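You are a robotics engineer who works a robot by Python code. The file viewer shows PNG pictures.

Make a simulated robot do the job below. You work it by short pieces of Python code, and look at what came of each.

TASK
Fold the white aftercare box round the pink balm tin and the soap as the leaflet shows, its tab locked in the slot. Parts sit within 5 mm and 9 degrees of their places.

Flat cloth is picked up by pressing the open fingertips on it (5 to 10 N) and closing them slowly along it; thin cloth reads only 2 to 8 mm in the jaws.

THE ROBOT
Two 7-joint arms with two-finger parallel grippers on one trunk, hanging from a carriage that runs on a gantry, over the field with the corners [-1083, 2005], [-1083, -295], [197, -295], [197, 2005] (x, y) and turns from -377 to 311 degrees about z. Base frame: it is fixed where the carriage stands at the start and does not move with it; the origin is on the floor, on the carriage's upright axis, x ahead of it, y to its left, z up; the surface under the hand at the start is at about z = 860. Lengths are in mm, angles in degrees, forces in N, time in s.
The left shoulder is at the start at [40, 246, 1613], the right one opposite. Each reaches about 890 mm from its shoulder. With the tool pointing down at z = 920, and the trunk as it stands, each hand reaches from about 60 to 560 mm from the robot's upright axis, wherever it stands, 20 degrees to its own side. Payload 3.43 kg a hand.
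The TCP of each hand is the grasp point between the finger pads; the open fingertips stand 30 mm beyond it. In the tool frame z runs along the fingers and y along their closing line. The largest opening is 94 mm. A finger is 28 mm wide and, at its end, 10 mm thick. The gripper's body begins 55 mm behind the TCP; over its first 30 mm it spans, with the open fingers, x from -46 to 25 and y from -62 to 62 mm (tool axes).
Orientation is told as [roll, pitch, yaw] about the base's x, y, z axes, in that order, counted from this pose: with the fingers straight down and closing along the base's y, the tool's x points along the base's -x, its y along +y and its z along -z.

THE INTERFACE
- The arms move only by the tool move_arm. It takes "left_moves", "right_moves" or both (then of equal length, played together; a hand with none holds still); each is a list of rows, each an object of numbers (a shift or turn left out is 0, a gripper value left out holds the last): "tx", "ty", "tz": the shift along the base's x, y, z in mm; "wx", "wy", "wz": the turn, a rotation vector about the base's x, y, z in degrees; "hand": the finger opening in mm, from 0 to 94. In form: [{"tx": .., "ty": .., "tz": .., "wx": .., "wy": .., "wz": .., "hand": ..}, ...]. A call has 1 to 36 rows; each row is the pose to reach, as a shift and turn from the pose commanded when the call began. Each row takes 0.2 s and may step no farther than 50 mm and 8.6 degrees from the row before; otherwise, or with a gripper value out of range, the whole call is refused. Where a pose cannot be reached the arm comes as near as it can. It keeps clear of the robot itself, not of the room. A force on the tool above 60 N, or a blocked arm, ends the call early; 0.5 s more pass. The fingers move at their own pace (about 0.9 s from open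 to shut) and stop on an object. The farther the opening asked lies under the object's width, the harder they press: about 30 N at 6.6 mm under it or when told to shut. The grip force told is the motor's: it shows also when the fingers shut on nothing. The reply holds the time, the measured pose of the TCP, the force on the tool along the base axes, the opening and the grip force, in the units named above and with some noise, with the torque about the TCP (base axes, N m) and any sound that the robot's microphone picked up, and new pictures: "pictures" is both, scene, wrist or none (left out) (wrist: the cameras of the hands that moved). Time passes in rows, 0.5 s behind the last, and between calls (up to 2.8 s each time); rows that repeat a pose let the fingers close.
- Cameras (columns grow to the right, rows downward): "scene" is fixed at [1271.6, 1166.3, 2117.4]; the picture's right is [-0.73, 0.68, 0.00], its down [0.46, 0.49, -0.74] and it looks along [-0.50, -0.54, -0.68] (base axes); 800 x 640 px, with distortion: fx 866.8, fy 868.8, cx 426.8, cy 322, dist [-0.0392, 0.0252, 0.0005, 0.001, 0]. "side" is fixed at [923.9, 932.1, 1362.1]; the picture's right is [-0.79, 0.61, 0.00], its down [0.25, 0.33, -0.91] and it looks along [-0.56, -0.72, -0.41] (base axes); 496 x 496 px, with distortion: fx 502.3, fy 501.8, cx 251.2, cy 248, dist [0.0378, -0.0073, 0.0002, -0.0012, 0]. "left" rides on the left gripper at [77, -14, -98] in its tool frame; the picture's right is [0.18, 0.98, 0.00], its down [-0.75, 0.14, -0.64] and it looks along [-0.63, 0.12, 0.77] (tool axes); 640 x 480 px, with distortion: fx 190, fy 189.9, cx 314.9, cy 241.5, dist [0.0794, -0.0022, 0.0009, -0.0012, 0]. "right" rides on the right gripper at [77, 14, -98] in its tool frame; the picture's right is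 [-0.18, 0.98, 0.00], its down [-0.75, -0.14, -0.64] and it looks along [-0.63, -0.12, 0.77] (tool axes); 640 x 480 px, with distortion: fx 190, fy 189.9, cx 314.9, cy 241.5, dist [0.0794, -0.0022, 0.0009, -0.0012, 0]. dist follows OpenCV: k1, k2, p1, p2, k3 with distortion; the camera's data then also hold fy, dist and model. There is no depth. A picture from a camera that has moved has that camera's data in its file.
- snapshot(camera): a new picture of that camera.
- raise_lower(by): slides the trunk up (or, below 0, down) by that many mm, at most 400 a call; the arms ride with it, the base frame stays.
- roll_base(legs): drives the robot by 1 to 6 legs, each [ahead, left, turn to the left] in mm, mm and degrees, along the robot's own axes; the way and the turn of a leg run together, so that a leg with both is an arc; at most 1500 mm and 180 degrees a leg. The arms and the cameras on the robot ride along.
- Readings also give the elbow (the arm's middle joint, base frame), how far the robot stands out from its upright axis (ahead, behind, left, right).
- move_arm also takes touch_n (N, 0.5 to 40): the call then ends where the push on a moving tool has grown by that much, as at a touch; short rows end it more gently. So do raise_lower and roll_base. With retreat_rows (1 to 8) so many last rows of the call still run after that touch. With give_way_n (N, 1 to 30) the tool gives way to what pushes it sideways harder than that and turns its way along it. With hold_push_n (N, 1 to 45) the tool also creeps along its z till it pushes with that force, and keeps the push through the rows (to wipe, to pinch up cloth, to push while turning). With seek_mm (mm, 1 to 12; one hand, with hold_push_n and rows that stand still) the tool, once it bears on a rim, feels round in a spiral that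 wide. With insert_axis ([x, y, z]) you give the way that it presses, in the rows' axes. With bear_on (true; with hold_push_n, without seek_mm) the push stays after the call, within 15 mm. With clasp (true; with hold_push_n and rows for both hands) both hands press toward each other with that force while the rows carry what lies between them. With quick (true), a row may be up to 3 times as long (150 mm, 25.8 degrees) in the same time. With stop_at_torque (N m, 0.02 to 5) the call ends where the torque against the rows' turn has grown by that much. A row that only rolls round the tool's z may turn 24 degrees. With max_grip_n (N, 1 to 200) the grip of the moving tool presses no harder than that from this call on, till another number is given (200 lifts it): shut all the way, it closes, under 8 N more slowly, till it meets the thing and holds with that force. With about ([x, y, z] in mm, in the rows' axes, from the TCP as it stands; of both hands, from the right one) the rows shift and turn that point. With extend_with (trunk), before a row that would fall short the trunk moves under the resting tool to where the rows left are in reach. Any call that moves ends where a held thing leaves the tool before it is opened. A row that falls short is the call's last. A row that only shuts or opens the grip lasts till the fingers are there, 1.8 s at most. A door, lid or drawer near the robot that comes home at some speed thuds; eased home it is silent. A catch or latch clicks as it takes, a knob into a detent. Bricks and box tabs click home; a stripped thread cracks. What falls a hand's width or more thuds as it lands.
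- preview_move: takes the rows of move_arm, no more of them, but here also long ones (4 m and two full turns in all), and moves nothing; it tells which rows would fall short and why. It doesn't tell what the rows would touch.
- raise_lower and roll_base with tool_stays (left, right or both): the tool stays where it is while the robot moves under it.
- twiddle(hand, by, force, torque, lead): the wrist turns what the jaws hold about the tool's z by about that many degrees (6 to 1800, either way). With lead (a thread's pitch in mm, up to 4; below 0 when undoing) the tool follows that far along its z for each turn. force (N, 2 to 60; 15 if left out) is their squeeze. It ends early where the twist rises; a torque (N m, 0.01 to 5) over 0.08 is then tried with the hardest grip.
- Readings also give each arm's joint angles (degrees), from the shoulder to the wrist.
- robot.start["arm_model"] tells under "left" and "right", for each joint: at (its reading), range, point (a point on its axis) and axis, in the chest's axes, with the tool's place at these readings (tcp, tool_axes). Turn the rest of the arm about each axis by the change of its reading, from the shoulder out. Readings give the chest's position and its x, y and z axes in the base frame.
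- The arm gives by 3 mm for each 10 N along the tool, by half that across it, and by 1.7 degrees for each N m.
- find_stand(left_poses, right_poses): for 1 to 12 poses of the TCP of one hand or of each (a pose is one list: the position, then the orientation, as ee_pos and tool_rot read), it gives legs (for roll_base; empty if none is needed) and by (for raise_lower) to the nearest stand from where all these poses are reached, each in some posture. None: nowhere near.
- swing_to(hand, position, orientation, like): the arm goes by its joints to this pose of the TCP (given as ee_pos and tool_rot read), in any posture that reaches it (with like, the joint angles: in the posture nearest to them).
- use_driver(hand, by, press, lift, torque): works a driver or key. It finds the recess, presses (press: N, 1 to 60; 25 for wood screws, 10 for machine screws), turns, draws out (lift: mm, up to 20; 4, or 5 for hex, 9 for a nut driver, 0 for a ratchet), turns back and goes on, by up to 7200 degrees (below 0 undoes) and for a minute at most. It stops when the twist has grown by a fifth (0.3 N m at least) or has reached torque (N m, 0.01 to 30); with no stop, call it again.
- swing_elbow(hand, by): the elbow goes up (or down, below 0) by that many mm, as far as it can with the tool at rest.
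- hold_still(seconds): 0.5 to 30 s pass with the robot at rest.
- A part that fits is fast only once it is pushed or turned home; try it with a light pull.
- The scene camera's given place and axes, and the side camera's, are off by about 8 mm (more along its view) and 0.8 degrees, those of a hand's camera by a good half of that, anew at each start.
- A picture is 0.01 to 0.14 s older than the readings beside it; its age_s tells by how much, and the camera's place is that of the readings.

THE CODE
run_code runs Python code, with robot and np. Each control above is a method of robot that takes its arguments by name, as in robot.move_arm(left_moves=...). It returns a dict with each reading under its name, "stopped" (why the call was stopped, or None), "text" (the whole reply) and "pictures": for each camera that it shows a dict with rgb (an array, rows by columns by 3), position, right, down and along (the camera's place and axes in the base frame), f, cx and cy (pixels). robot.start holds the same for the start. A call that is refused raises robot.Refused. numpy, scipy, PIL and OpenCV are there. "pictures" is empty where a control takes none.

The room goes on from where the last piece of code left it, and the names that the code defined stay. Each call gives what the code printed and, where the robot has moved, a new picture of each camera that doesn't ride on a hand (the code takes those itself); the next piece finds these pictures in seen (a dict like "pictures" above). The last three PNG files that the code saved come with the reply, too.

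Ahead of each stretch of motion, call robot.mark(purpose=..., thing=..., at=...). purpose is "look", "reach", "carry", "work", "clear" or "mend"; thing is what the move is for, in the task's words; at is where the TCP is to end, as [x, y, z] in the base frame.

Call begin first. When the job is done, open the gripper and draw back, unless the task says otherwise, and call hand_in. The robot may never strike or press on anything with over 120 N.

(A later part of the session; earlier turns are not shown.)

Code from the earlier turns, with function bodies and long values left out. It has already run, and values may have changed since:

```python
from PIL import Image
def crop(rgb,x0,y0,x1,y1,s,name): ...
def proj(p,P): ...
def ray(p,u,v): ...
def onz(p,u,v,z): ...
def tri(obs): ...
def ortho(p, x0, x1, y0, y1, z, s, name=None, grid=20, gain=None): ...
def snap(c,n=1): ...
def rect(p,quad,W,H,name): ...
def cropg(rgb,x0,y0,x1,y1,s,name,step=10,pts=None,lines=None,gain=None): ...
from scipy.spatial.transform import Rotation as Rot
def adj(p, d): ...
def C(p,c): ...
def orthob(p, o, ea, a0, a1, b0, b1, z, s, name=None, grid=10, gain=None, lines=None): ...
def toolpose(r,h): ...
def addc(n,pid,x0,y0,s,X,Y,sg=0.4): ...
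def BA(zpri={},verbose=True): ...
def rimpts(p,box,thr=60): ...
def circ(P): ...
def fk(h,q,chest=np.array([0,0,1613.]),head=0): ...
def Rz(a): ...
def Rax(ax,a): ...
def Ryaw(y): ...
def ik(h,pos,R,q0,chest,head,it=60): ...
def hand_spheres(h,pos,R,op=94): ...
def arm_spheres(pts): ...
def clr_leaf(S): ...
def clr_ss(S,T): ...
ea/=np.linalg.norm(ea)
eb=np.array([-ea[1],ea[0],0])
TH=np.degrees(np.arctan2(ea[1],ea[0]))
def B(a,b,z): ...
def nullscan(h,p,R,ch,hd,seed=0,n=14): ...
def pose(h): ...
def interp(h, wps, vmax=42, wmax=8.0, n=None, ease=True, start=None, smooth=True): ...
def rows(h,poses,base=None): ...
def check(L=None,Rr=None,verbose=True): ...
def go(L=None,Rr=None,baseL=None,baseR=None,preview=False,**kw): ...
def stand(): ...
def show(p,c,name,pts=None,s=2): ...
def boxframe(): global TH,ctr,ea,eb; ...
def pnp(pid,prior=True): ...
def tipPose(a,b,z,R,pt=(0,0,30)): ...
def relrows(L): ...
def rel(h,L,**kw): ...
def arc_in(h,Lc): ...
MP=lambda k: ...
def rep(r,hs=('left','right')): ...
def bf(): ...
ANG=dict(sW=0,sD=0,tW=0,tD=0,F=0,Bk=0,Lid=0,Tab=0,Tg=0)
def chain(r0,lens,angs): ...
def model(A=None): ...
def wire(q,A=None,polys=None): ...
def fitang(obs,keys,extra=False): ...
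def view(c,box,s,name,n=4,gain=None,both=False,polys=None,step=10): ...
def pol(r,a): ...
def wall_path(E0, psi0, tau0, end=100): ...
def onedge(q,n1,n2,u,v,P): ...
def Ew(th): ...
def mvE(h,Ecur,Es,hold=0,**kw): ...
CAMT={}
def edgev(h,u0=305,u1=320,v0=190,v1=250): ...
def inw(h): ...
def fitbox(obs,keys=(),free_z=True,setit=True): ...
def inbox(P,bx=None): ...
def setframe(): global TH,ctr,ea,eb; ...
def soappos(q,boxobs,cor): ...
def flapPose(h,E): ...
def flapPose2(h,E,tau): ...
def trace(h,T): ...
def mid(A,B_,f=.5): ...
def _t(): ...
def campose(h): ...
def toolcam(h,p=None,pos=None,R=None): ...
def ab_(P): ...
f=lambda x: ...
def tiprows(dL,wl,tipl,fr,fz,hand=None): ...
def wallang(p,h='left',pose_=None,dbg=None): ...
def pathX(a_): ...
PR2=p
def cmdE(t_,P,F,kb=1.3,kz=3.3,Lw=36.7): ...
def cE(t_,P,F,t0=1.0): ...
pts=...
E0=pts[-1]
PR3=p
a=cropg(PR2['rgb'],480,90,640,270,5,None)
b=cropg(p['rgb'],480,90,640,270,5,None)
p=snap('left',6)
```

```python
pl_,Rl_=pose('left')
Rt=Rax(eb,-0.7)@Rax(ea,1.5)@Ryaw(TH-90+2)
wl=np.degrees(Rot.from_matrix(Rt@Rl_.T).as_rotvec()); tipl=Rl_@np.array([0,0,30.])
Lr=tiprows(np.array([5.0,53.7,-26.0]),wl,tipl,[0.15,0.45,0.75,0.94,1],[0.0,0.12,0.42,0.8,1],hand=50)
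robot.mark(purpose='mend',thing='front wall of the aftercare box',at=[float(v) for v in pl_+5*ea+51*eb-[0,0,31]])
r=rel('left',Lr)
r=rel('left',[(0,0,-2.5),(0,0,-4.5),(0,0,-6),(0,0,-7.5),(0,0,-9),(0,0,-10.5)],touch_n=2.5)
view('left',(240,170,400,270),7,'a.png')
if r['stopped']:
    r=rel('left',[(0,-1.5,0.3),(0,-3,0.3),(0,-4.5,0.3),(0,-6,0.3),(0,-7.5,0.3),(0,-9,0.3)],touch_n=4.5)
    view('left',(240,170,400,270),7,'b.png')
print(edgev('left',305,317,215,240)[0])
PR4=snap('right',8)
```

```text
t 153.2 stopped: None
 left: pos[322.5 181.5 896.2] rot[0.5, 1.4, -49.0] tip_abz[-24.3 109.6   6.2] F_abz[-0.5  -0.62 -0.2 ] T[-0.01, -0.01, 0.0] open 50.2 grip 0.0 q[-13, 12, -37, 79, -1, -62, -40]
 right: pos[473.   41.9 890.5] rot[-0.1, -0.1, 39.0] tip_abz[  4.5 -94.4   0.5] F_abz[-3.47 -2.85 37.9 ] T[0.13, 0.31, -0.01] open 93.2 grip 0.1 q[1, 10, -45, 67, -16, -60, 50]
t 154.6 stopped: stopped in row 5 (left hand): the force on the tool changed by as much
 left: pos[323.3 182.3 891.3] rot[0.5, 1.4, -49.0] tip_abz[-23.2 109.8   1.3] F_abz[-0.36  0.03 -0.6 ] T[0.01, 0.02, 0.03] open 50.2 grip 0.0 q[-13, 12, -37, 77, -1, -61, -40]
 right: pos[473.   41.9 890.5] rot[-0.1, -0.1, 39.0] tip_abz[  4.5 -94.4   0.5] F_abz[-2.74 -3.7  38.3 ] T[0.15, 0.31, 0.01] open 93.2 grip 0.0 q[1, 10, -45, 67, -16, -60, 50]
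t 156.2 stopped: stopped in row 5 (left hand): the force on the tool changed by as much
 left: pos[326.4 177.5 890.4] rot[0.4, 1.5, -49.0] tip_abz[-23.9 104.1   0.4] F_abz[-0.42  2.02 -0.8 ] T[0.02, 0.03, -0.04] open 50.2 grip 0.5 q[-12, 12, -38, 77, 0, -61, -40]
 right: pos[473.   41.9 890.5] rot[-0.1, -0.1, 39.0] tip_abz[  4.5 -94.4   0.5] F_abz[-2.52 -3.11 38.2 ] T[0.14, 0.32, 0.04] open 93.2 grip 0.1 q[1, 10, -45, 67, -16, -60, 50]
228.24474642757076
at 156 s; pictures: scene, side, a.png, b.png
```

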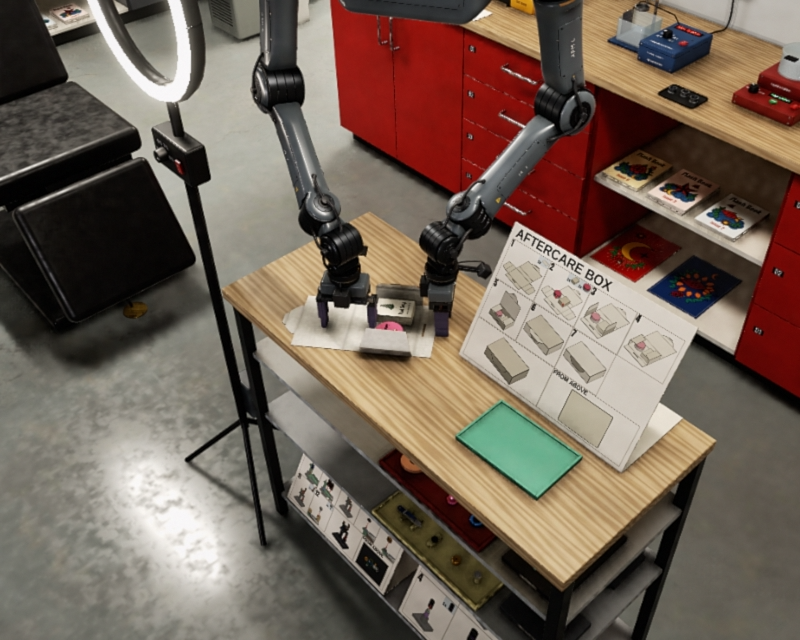

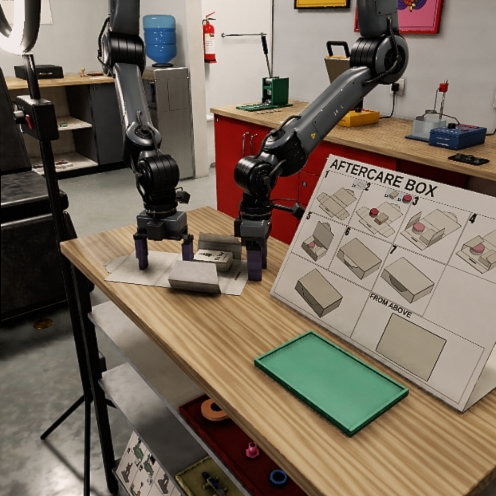

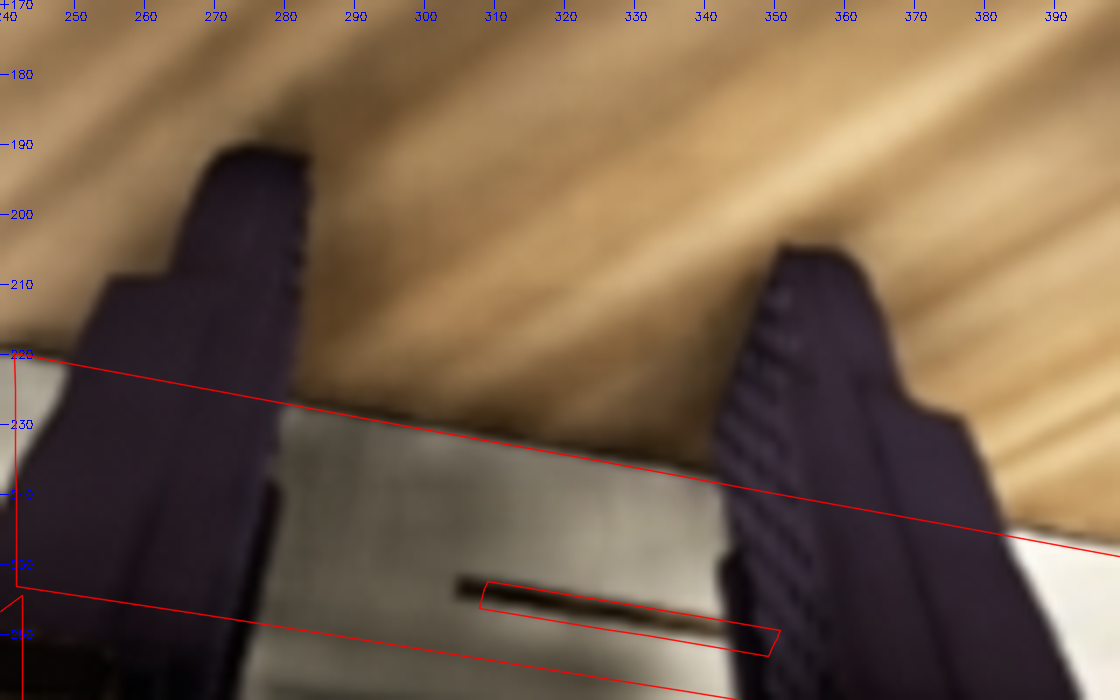

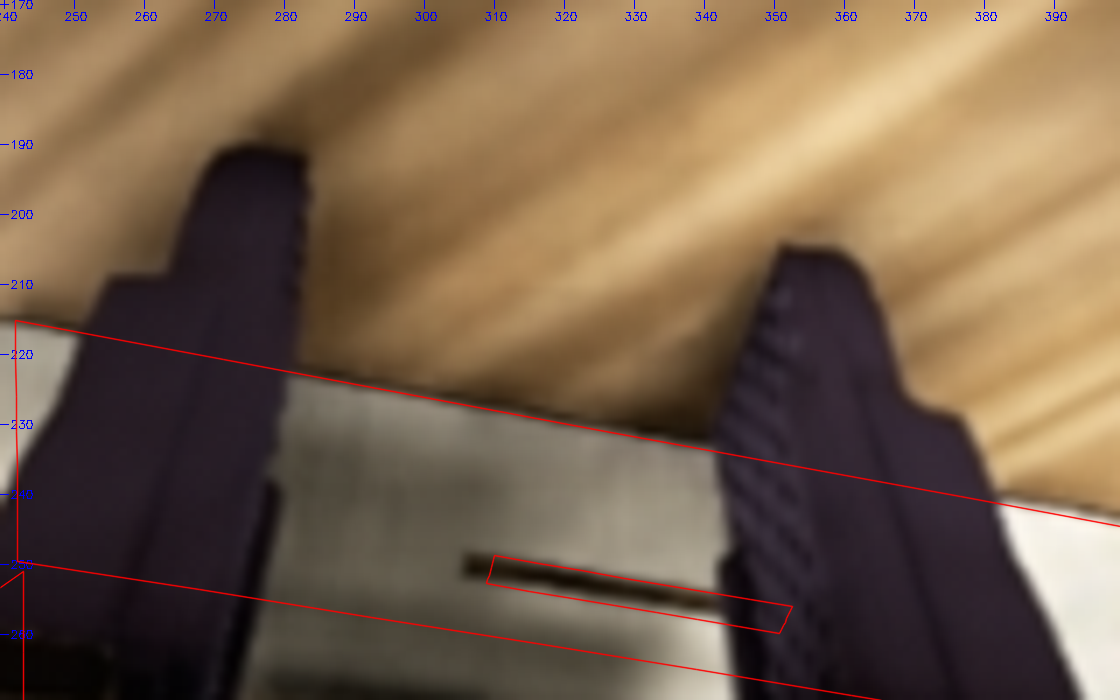

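```python
from scipy.ndimage import map_coordinates,gaussian_filter
def edgepts(rgb,p0,p1,n=20,w=4,ch=2,sign=1):
    # sub-pixel edge along the segment; gradient along the normal (right of the direction in picture = (-dy,dx))
    g=gaussian_filter(rgb[...,ch].astype(float),0.6); p0,p1=np.array(p0,float),np.array(p1,float); d=(p1-p0)/np.linalg.norm(p1-p0); nn=np.array([-d[1],d[0]])
    s=np.arange(-w,w+.01,0.25); out=[]
    for t in np.linspace(0,1,n):
        c=p0+(p1-p0)*t; P=c+s[:,None]*nn; v=map_coordinates(g,[P[:,1],P[:,0]],order=3,prefilter=False); gr=sign*np.gradient(v); i=gr.argmax()
        ww=np.clip(gr-0.5*gr[i],0,None)*(abs(s-s[i])<1.6); out.append(c+nn*(s*ww).sum()/ww.sum())
    return np.array(out)
def toolplane(h,uv,z):
    return np.array([onz(CAMT[h],u,v,z) for u,v in uv])
p=snap('left',8)
E_=np.vstack([edgepts(p['rgb'],(286,224),(336,232.3),20),edgepts(p['rgb'],(386,241),(405,244.3),8),edgepts(p['rgb'],(243,215.5),(248,216.4),3)])
Q=toolplane('left',E_,28.6); c=np.polyfit(Q[:,1],Q[:,0],1); print('edge in tool frame: x at y=-28,+28',np.polyval(c,[-28,28]).round(2),'deg',np.degrees(c[0]).round(2),(Q[:,0]-np.polyval(c,Q[:,1])).round(1))
print('finger near corners',toolplane('left',[(283.6,191.3),(350.8,204.2)],30).round(1),'far',toolplane('left',[(341,231)],30).round(1))
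Image.fromarray(cropg(p['rgb'],260,180,375,260,11,None)).save('a.png')
def gauge(p=None):
    p=p or snap('right',4); e=edgepts(p['rgb'],(565,240),(600,201),14,w=22,sign=-1); d=np.array([35,-39.])/52.4; nn=np.array([-d[1],d[0]])
    return float(np.median((e-[565,240])@nn))
print('gauge',gauge(PR2),gauge(PR3),gauge(PR4))
q=toolcam('right'); A=np.array([B(40,91.3+0,1.3),B(40,91.3-arc_in(4,36.7),5.3)])+ (pose('right')[0]-B(8,-93.3,31.3)); uv=proj(q,A); print(uv,(uv[1]-uv[0])@np.array([39,35])/52.4/4)
```

```text
edge in tool frame: x at y=-28,+28 [-13.02 -14.09] deg -1.09 [-0.  -0.  -0.1  0.   0.  -0.1 -0.  -0.  -0.1  0.1  0.2 -0.  -0.1 -0.2
 -0.2 -0.   0.2  0.1  0.2  0.   0.   0.1  0.2  0.  -0.  -0.1 -0.1 -0.1
 -0.   0.1 -0. ]
finger near corners [[ 14.2 -25.2  30. ]
 [ 13.8  25.8  30. ]] far [[-12.2  25.6  30. ]]
gauge 0.5115445966482237 -0.8398417051044644 -0.9604263726403343
[[597.13888179 205.11524714]
 [604.05880263 208.10722596]] 1.787195475385017
at 156 s; pictures: a.png
```

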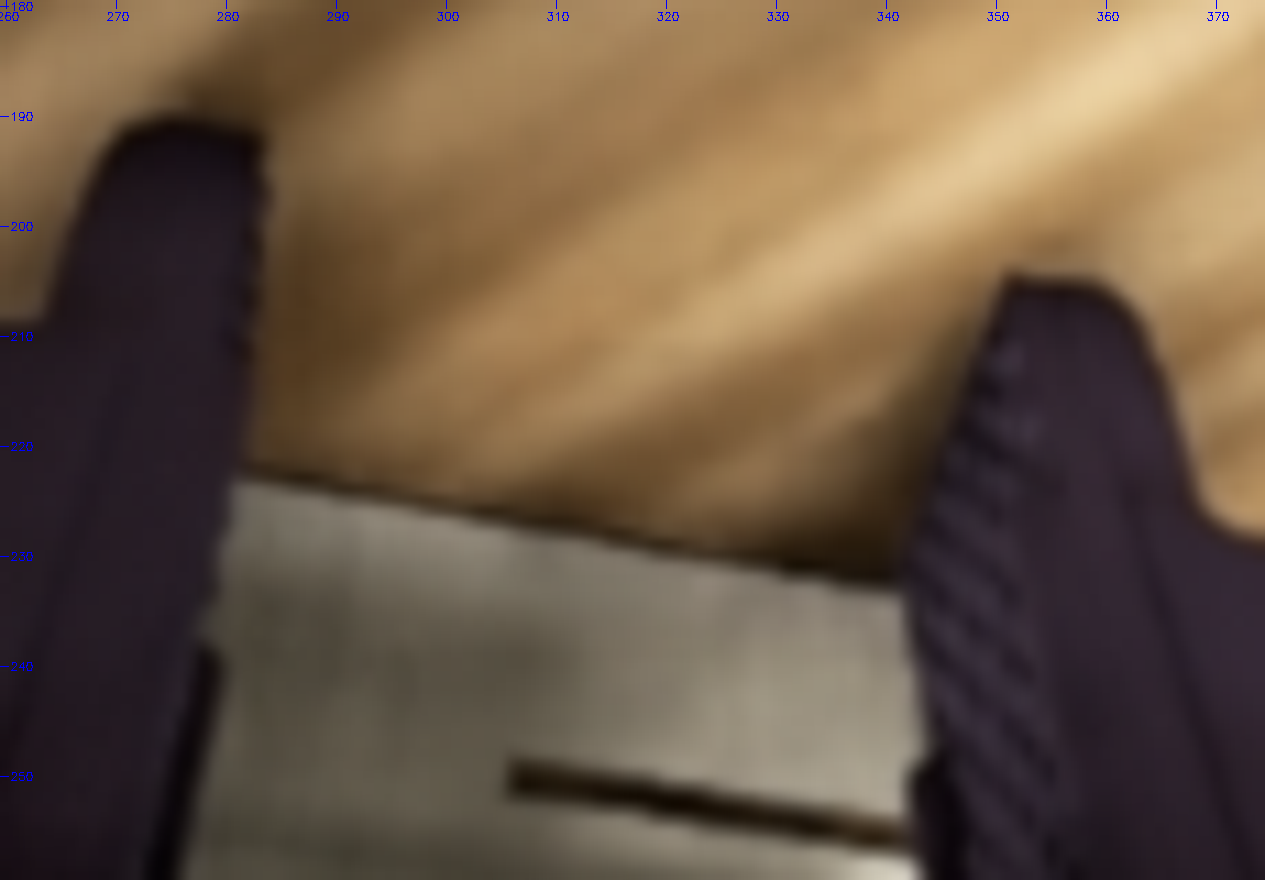

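```python
pL,RL=pose('left'); P2=np.array([-14,27,30.]); ab=RL@P2; ez=np.array([0,0,1.])
seq=[(-0.4,-2.2,0,0.3),(-2.3,-2.2,0,0.6),(-2.4,-1.3,1.8,0.6),(-2.5,-0.8,4.4,0.6),(-3.9,-0.6,4.8,-0.9),(-5.2,-0.5,4.8,-2.3),(-6.2,-0.4,4.8,-3.0)]
robot.mark(purpose='work',thing='front wall of the aftercare box',at=[float(v) for v in pL+2.5*ea+[0,0,2]])
r=rel('left',[(0,db,dz,ph*eb+ps*ez) for db,dz,ph,ps in seq],about=[float(v) for v in ab])
G0=-0.95
p=snap('right',6); print('edge height',(gauge(p)-G0)/1.79)
Image.fromarray(np.hstack([cropg(PR4['rgb'],480,90,640,270,5,None),cropg(p['rgb'],480,90,640,270,5,None)])).save('b.png')
p=snap('left',6); Image.fromarray(cropg(p['rgb'],260,180,375,260,11,None)).save('a.png')
```

```text
t 157.7 stopped: None
 left: pos[327.2 178.5 892.5] rot[-4.2, 2.1, -51.2] tip_abz[-25.  104.7   2.6] F_abz[-0.83  6.6   1.7 ] T[0.17, 0.04, 0.16] open 50.2 grip 0.0 q[-11, 9, -33, 75, -7, -65, -41]
 right: pos[473.   42.  890.5] rot[-0.1, 0.0, 39.0] tip_abz[  4.5 -94.3   0.5] F_abz[-3.21 -5.38 39.1 ] T[0.18, 0.32, 0.03] open 93.2 grip 0.0 q[1, 10, -45, 67, -16, -60, 50]
edge height 0.42087227481507206
at 158 s; pictures: scene, side, b.png, a.png
```

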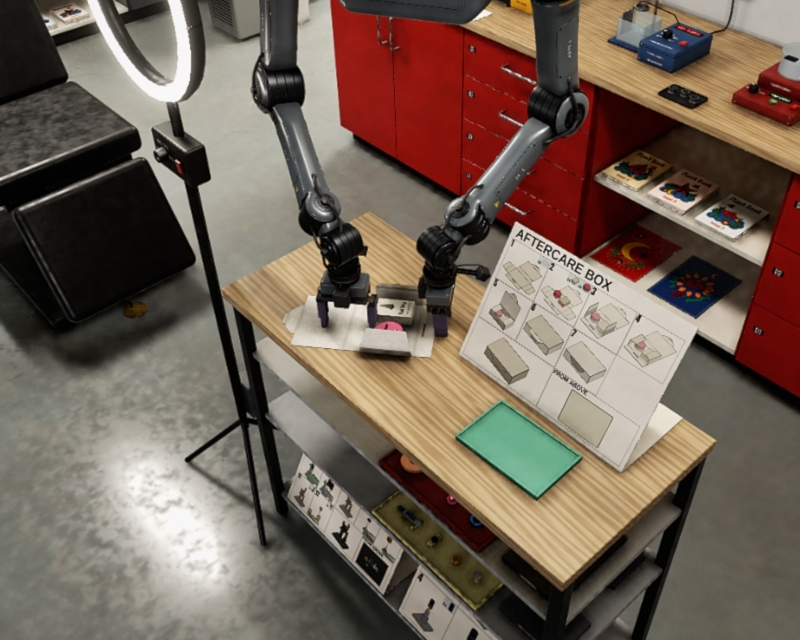

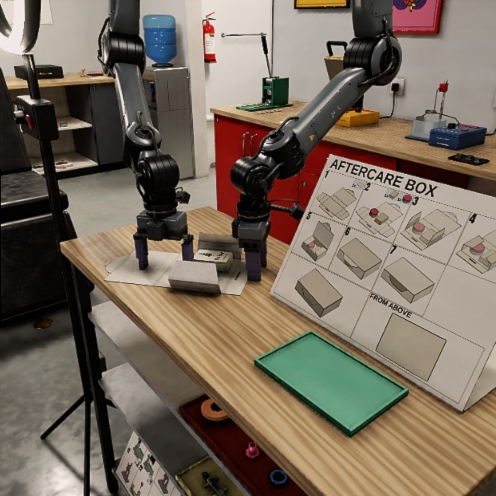

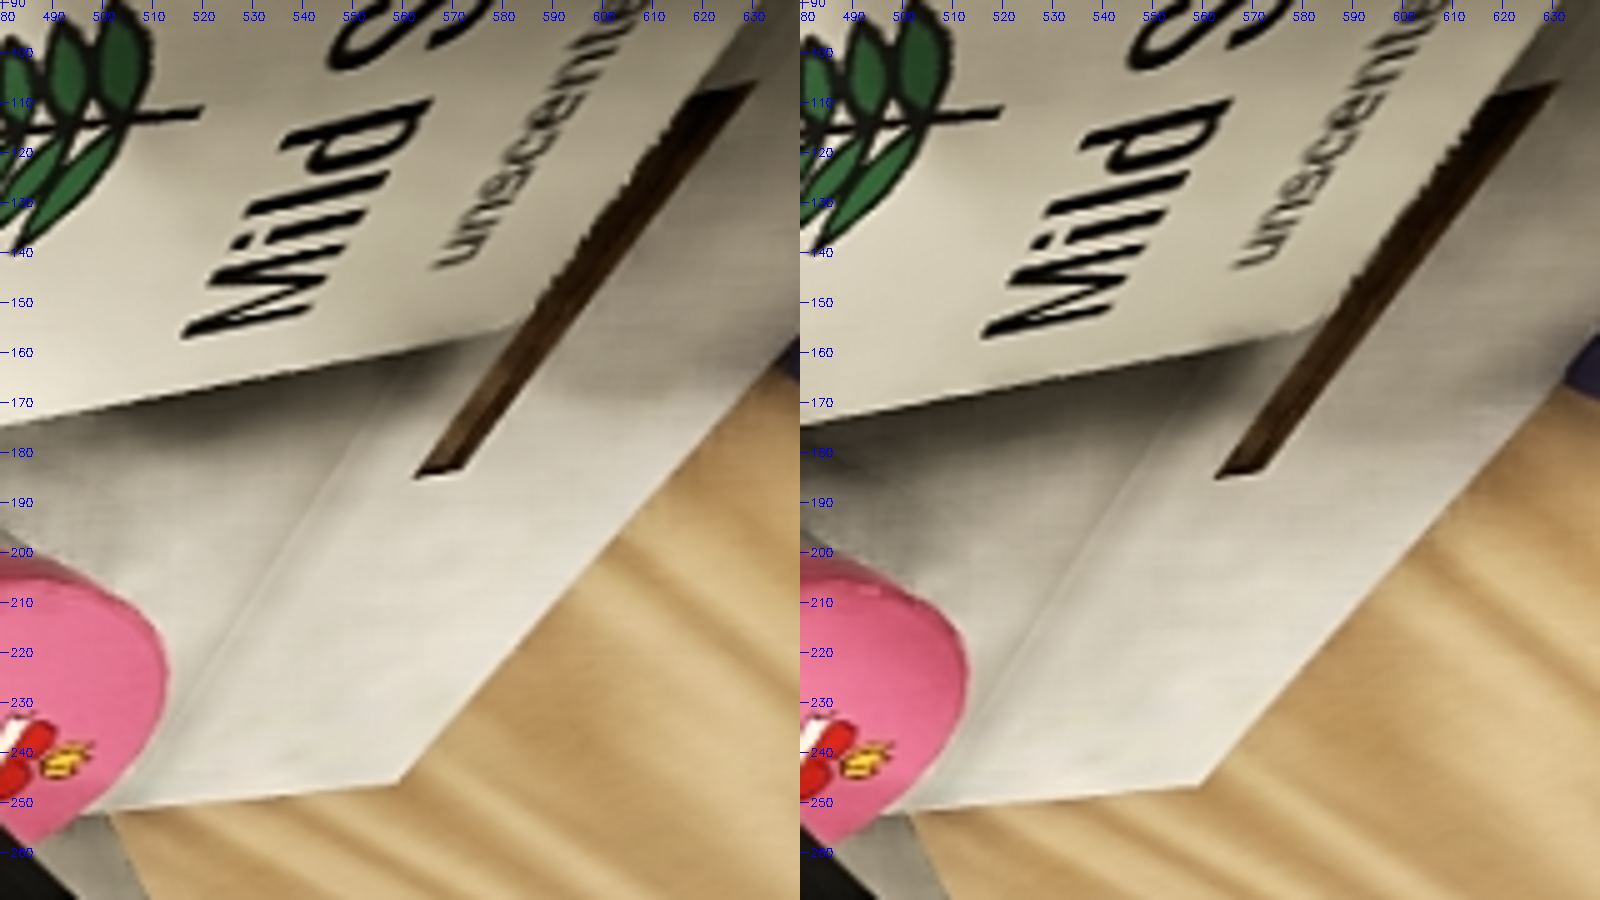

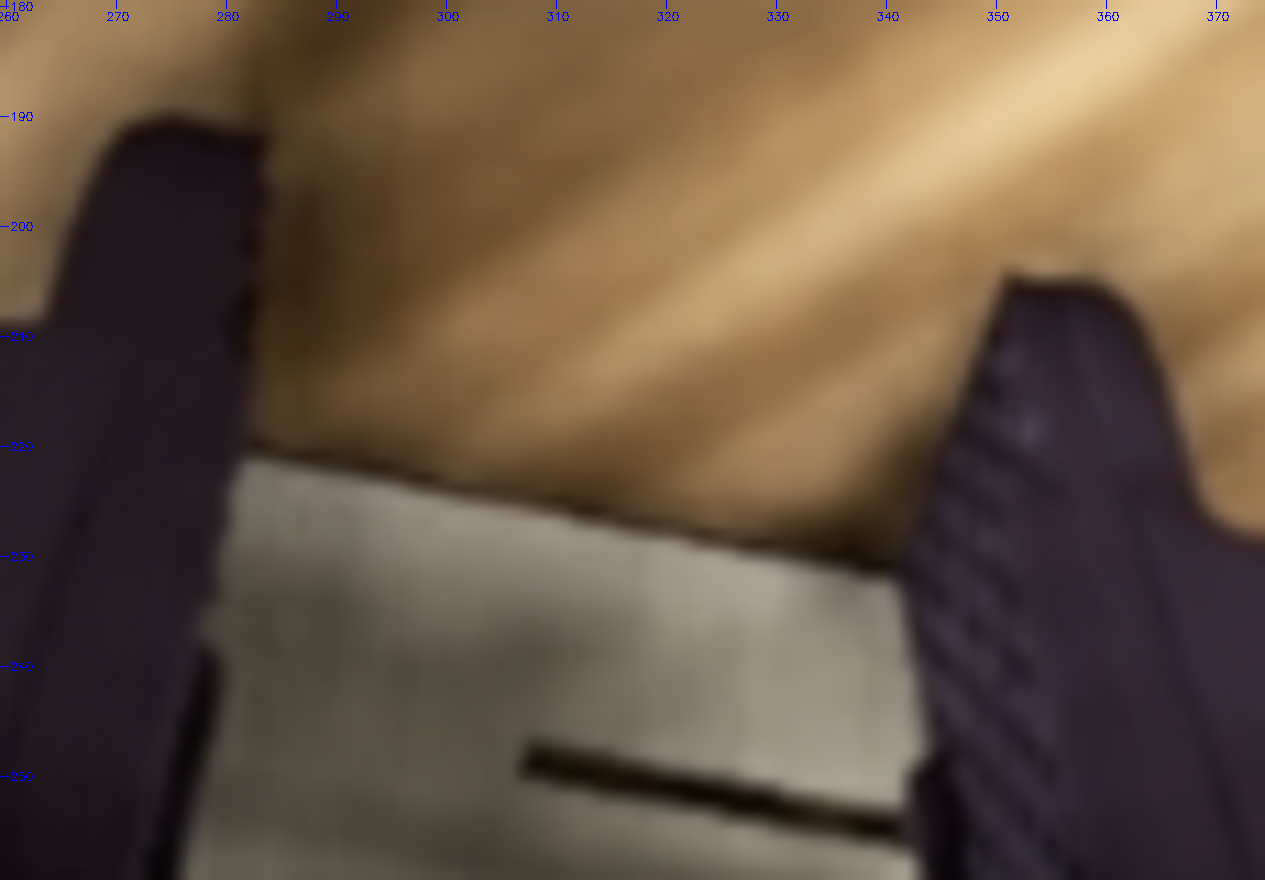

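```python
pL,RL=pose('left'); ab=RL@P2
seq=[(0,0.5,0,-0.9),(0,1.3,-1.5,-1.5),(-0.1,2.5,-4.2,-1.5),(-0.25,4.0,-7.3,-1.5)]
robot.mark(purpose='work',thing='front wall of the aftercare box',at=[float(v) for v in pL-4*ea+[0,0,0.5]])
r=rel('left',[(0,db,dz,ph*eb+ps*ez) for db,dz,ph,ps in seq],about=[float(v) for v in ab])
p=snap('right',6); print('edge height',(gauge(p)-G0)/1.79)
Image.fromarray(np.hstack([cropg(PR4['rgb'],480,90,640,270,5,None),cropg(p['rgb'],480,90,640,270,5,None)])).save('b.png')
p=snap('left',6); Image.fromarray(cropg(p['rgb'],260,180,375,260,11,None)).save('a.png')
def edgetool(p,vc=228):
    e=edgepts(p['rgb'],(286,vc-4.3),(336,vc+4.3),20,w=8); 
    return e
e=edgetool(p); print(e[[0,-1]].round(2), toolplane('left',e[[0,-1]],28.6).round(2))
```

```text
t 158.9 stopped: None
 left: pos[323.7 177.1 893.1] rot[2.8, 2.3, -52.8] tip_abz[-24.9 105.9   3.2] F_abz[ 0.79  6.69 -1.  ] T[0.15, 0.09, 0.19] open 49.9 grip 0.5 q[-11, 14, -43, 78, 2, -60, -41]
 right: pos[473.   41.9 890.5] rot[-0.1, -0.1, 39.0] tip_abz[  4.5 -94.4   0.5] F_abz[-2.5  -5.31 39.  ] T[0.17, 0.32, 0.06] open 93.2 grip 0.1 q[1, 10, -45, 67, -16, -60, 50]
edge height 3.3455284315779936
[[285.42 227.08]
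 [336.06 231.96]] [[-16.35 -20.99  28.6 ]
 [-12.98  21.39  28.6 ]]
at 159 s; pictures: scene, side, b.png, a.png
```

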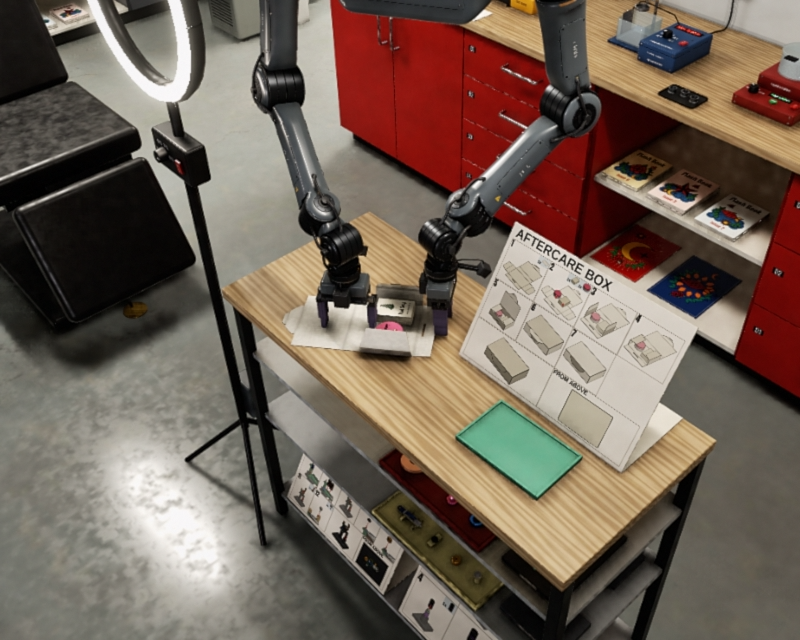

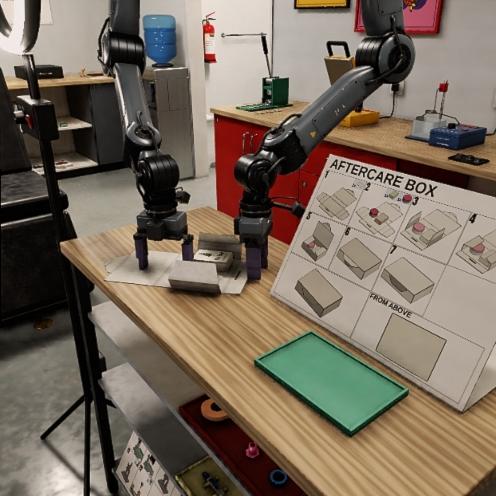

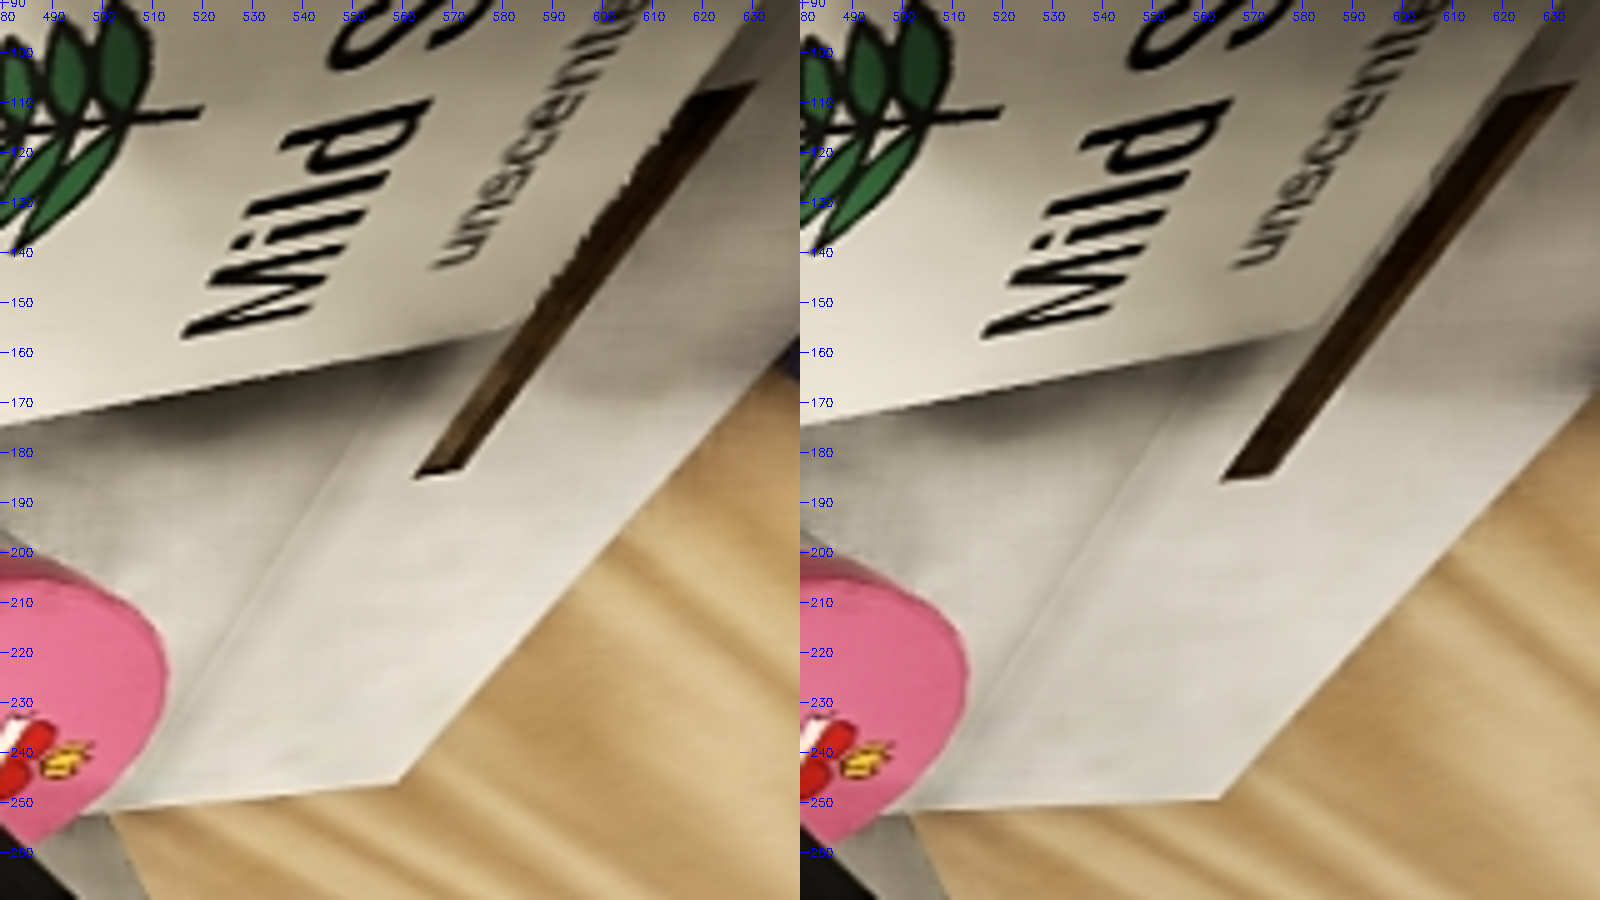

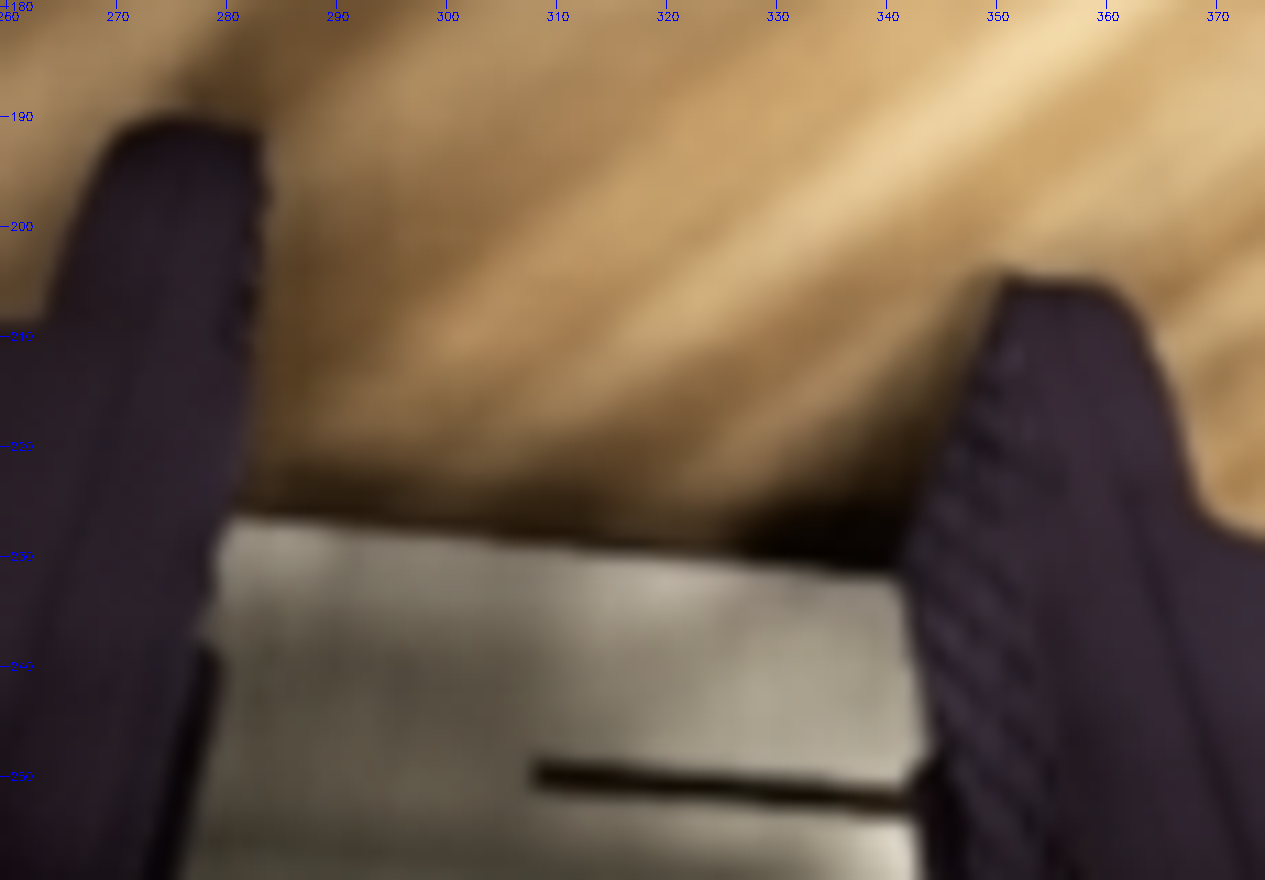

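```python
pL,RL=pose('left'); ab=RL@P2
seq=[(0,0,0,1.7),(0.7,0,0,3.4),(1.6,-0.2,0.8,4.8),(1.4,-1.0,3.2,4.8),(1.1,-1.9,5.8,4.8),(0.5,-2.4,7.4,4.2),(-0.8,-2.4,7.4,2.5),(-1.6,-2.4,7.4,0.9)]
robot.mark(purpose='work',thing='front wall of the aftercare box',at=[float(v) for v in pL+4*ea-eb+[0,0,1]])
r=rel('left',[(0,db,dz,ph*eb+ps*ez) for db,dz,ph,ps in seq],about=[float(v) for v in ab])
p=snap('right',6); print('edge height',(gauge(p)-G0)/1.79)
Image.fromarray(np.hstack([cropg(PR4['rgb'],480,90,640,270,5,None),cropg(p['rgb'],480,90,640,270,5,None)])).save('b.png')
p=snap('left',6); Image.fromarray(cropg(p['rgb'],260,180,375,260,11,None)).save('a.png')
e=edgetool(p,232); print(e[[0,-1]].round(2), toolplane('left',e[[0,-1]],28.6).round(2))
```

```text
t 160.7 stopped: None
 left: pos[329.  178.7 893.5] rot[-4.7, 2.4, -52.0] tip_abz[-23.7 103.9   3.6] F_abz[-1.51  8.3  -1.1 ] T[0.19, 0.17, 0.18] open 49.8 grip 0.1 q[-11, 9, -34, 75, -7, -66, -41]
 right: pos[473.   41.9 890.5] rot[-0.1, -0.1, 39.0] tip_abz[  4.5 -94.4   0.5] F_abz[-2.53 -5.03 37.9 ] T[0.11, 0.36, 0.06] open 93.2 grip 0.2 q[1, 10, -45, 67, -16, -60, 50]
edge height 4.1733580494064615
[[286.53 224.62]
 [336.41 233.94]] [[-13.7  -20.33  28.6 ]
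 [-14.96  22.23  28.6 ]]
at 161 s; pictures: scene, side, b.png, a.png
```

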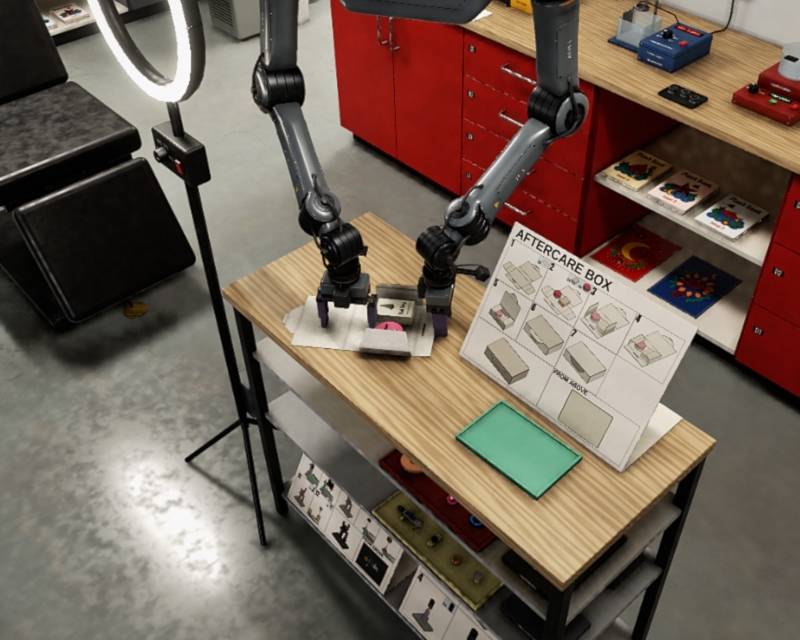

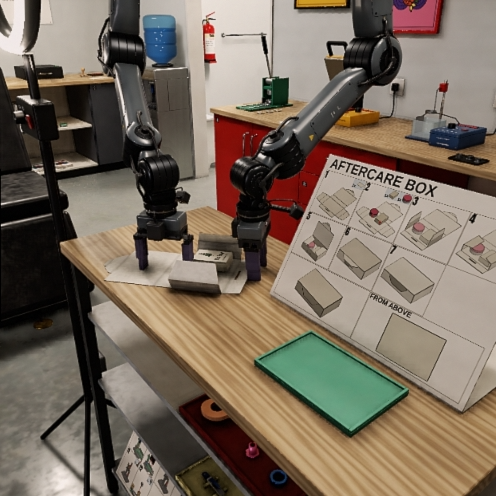

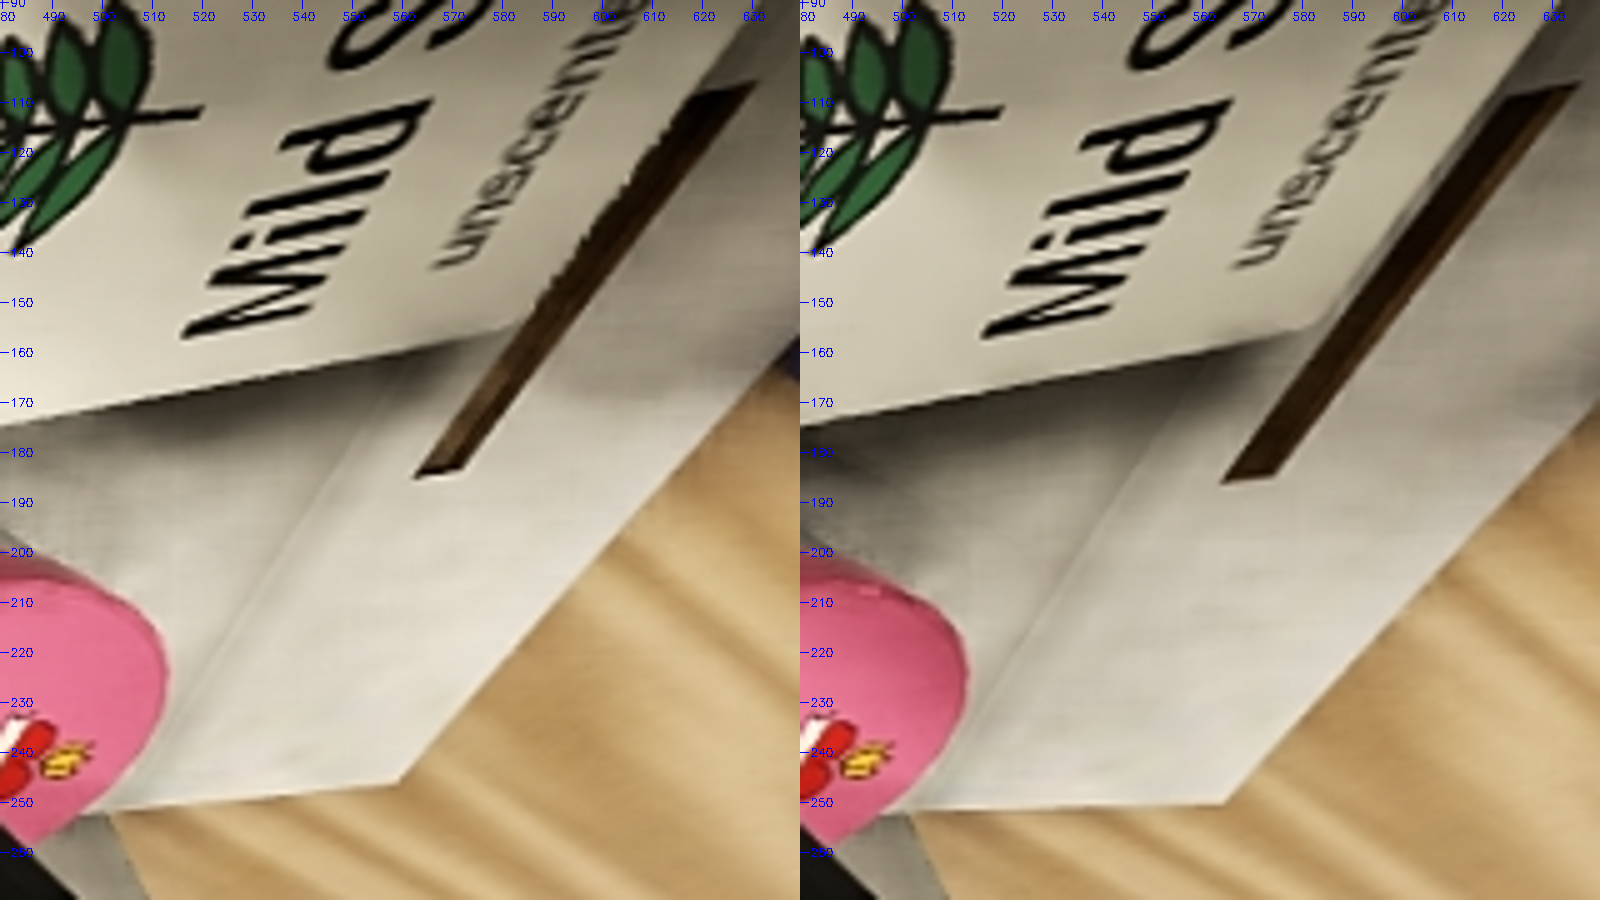

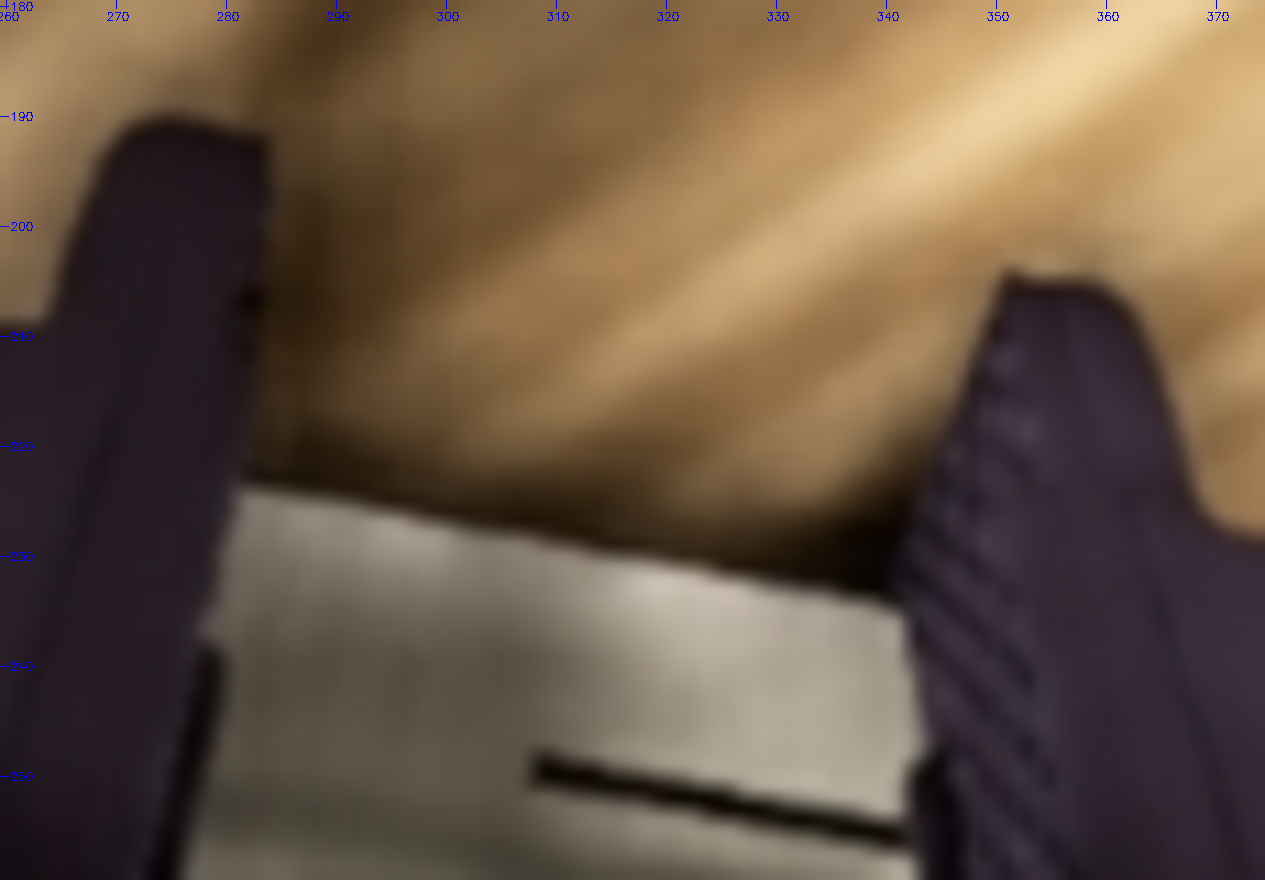

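```python
pL,RL=pose('left')
robot.mark(purpose='work',thing='front wall of the aftercare box',at=[float(v) for v in pL-0.6*eb+[0,0,3.5]])
r=rel('left',[(0,-1.0,0.8),(0,-1.7,2.2),(0,-2.1,3.5),(0,-2.1,3.5),(0,-2.1,3.5)])
p=snap('right',6); print('edge height',(gauge(p)-G0)/1.79)
Image.fromarray(np.hstack([cropg(PR4['rgb'],480,90,640,270,5,None),cropg(p['rgb'],480,90,640,270,5,None)])).save('b.png')
p=snap('left',6); 
e=edgetool(p,232); print(e[[0,-1]].round(2), toolplane('left',e[[0,-1]],28.6).round(2))
```

```text
t 161.7 stopped: None
 left: pos[328.7 177.3 896.7] rot[-4.7, 2.3, -51.9] tip_abz[-24.8 103.    6.8] Fm_abz[-0.11  9.87 -0.9 ] T[0.23, 0.24, 0.27] open 50.0 grip 0.1 q[-11, 9, -34, 76, -8, -66, -41]
 right: pos[473.1  42.  890.5] rot[-0.1, -0.1, 39.0] tip_abz[  4.6 -94.4   0.5] Fm_abz[-2.15 -6.22 39.07] T[0.18, 0.33, 0.03] open 93.2 grip 0.1 q[1, 10, -45, 67, -16, -60, 50]
edge height 6.547619434310152
[[286.56 224.45]
 [336.4  233.97]] [[-13.52 -20.32  28.6 ]
 [-15.    22.23  28.6 ]]
at 162 s; pictures: scene, side, b.png
```

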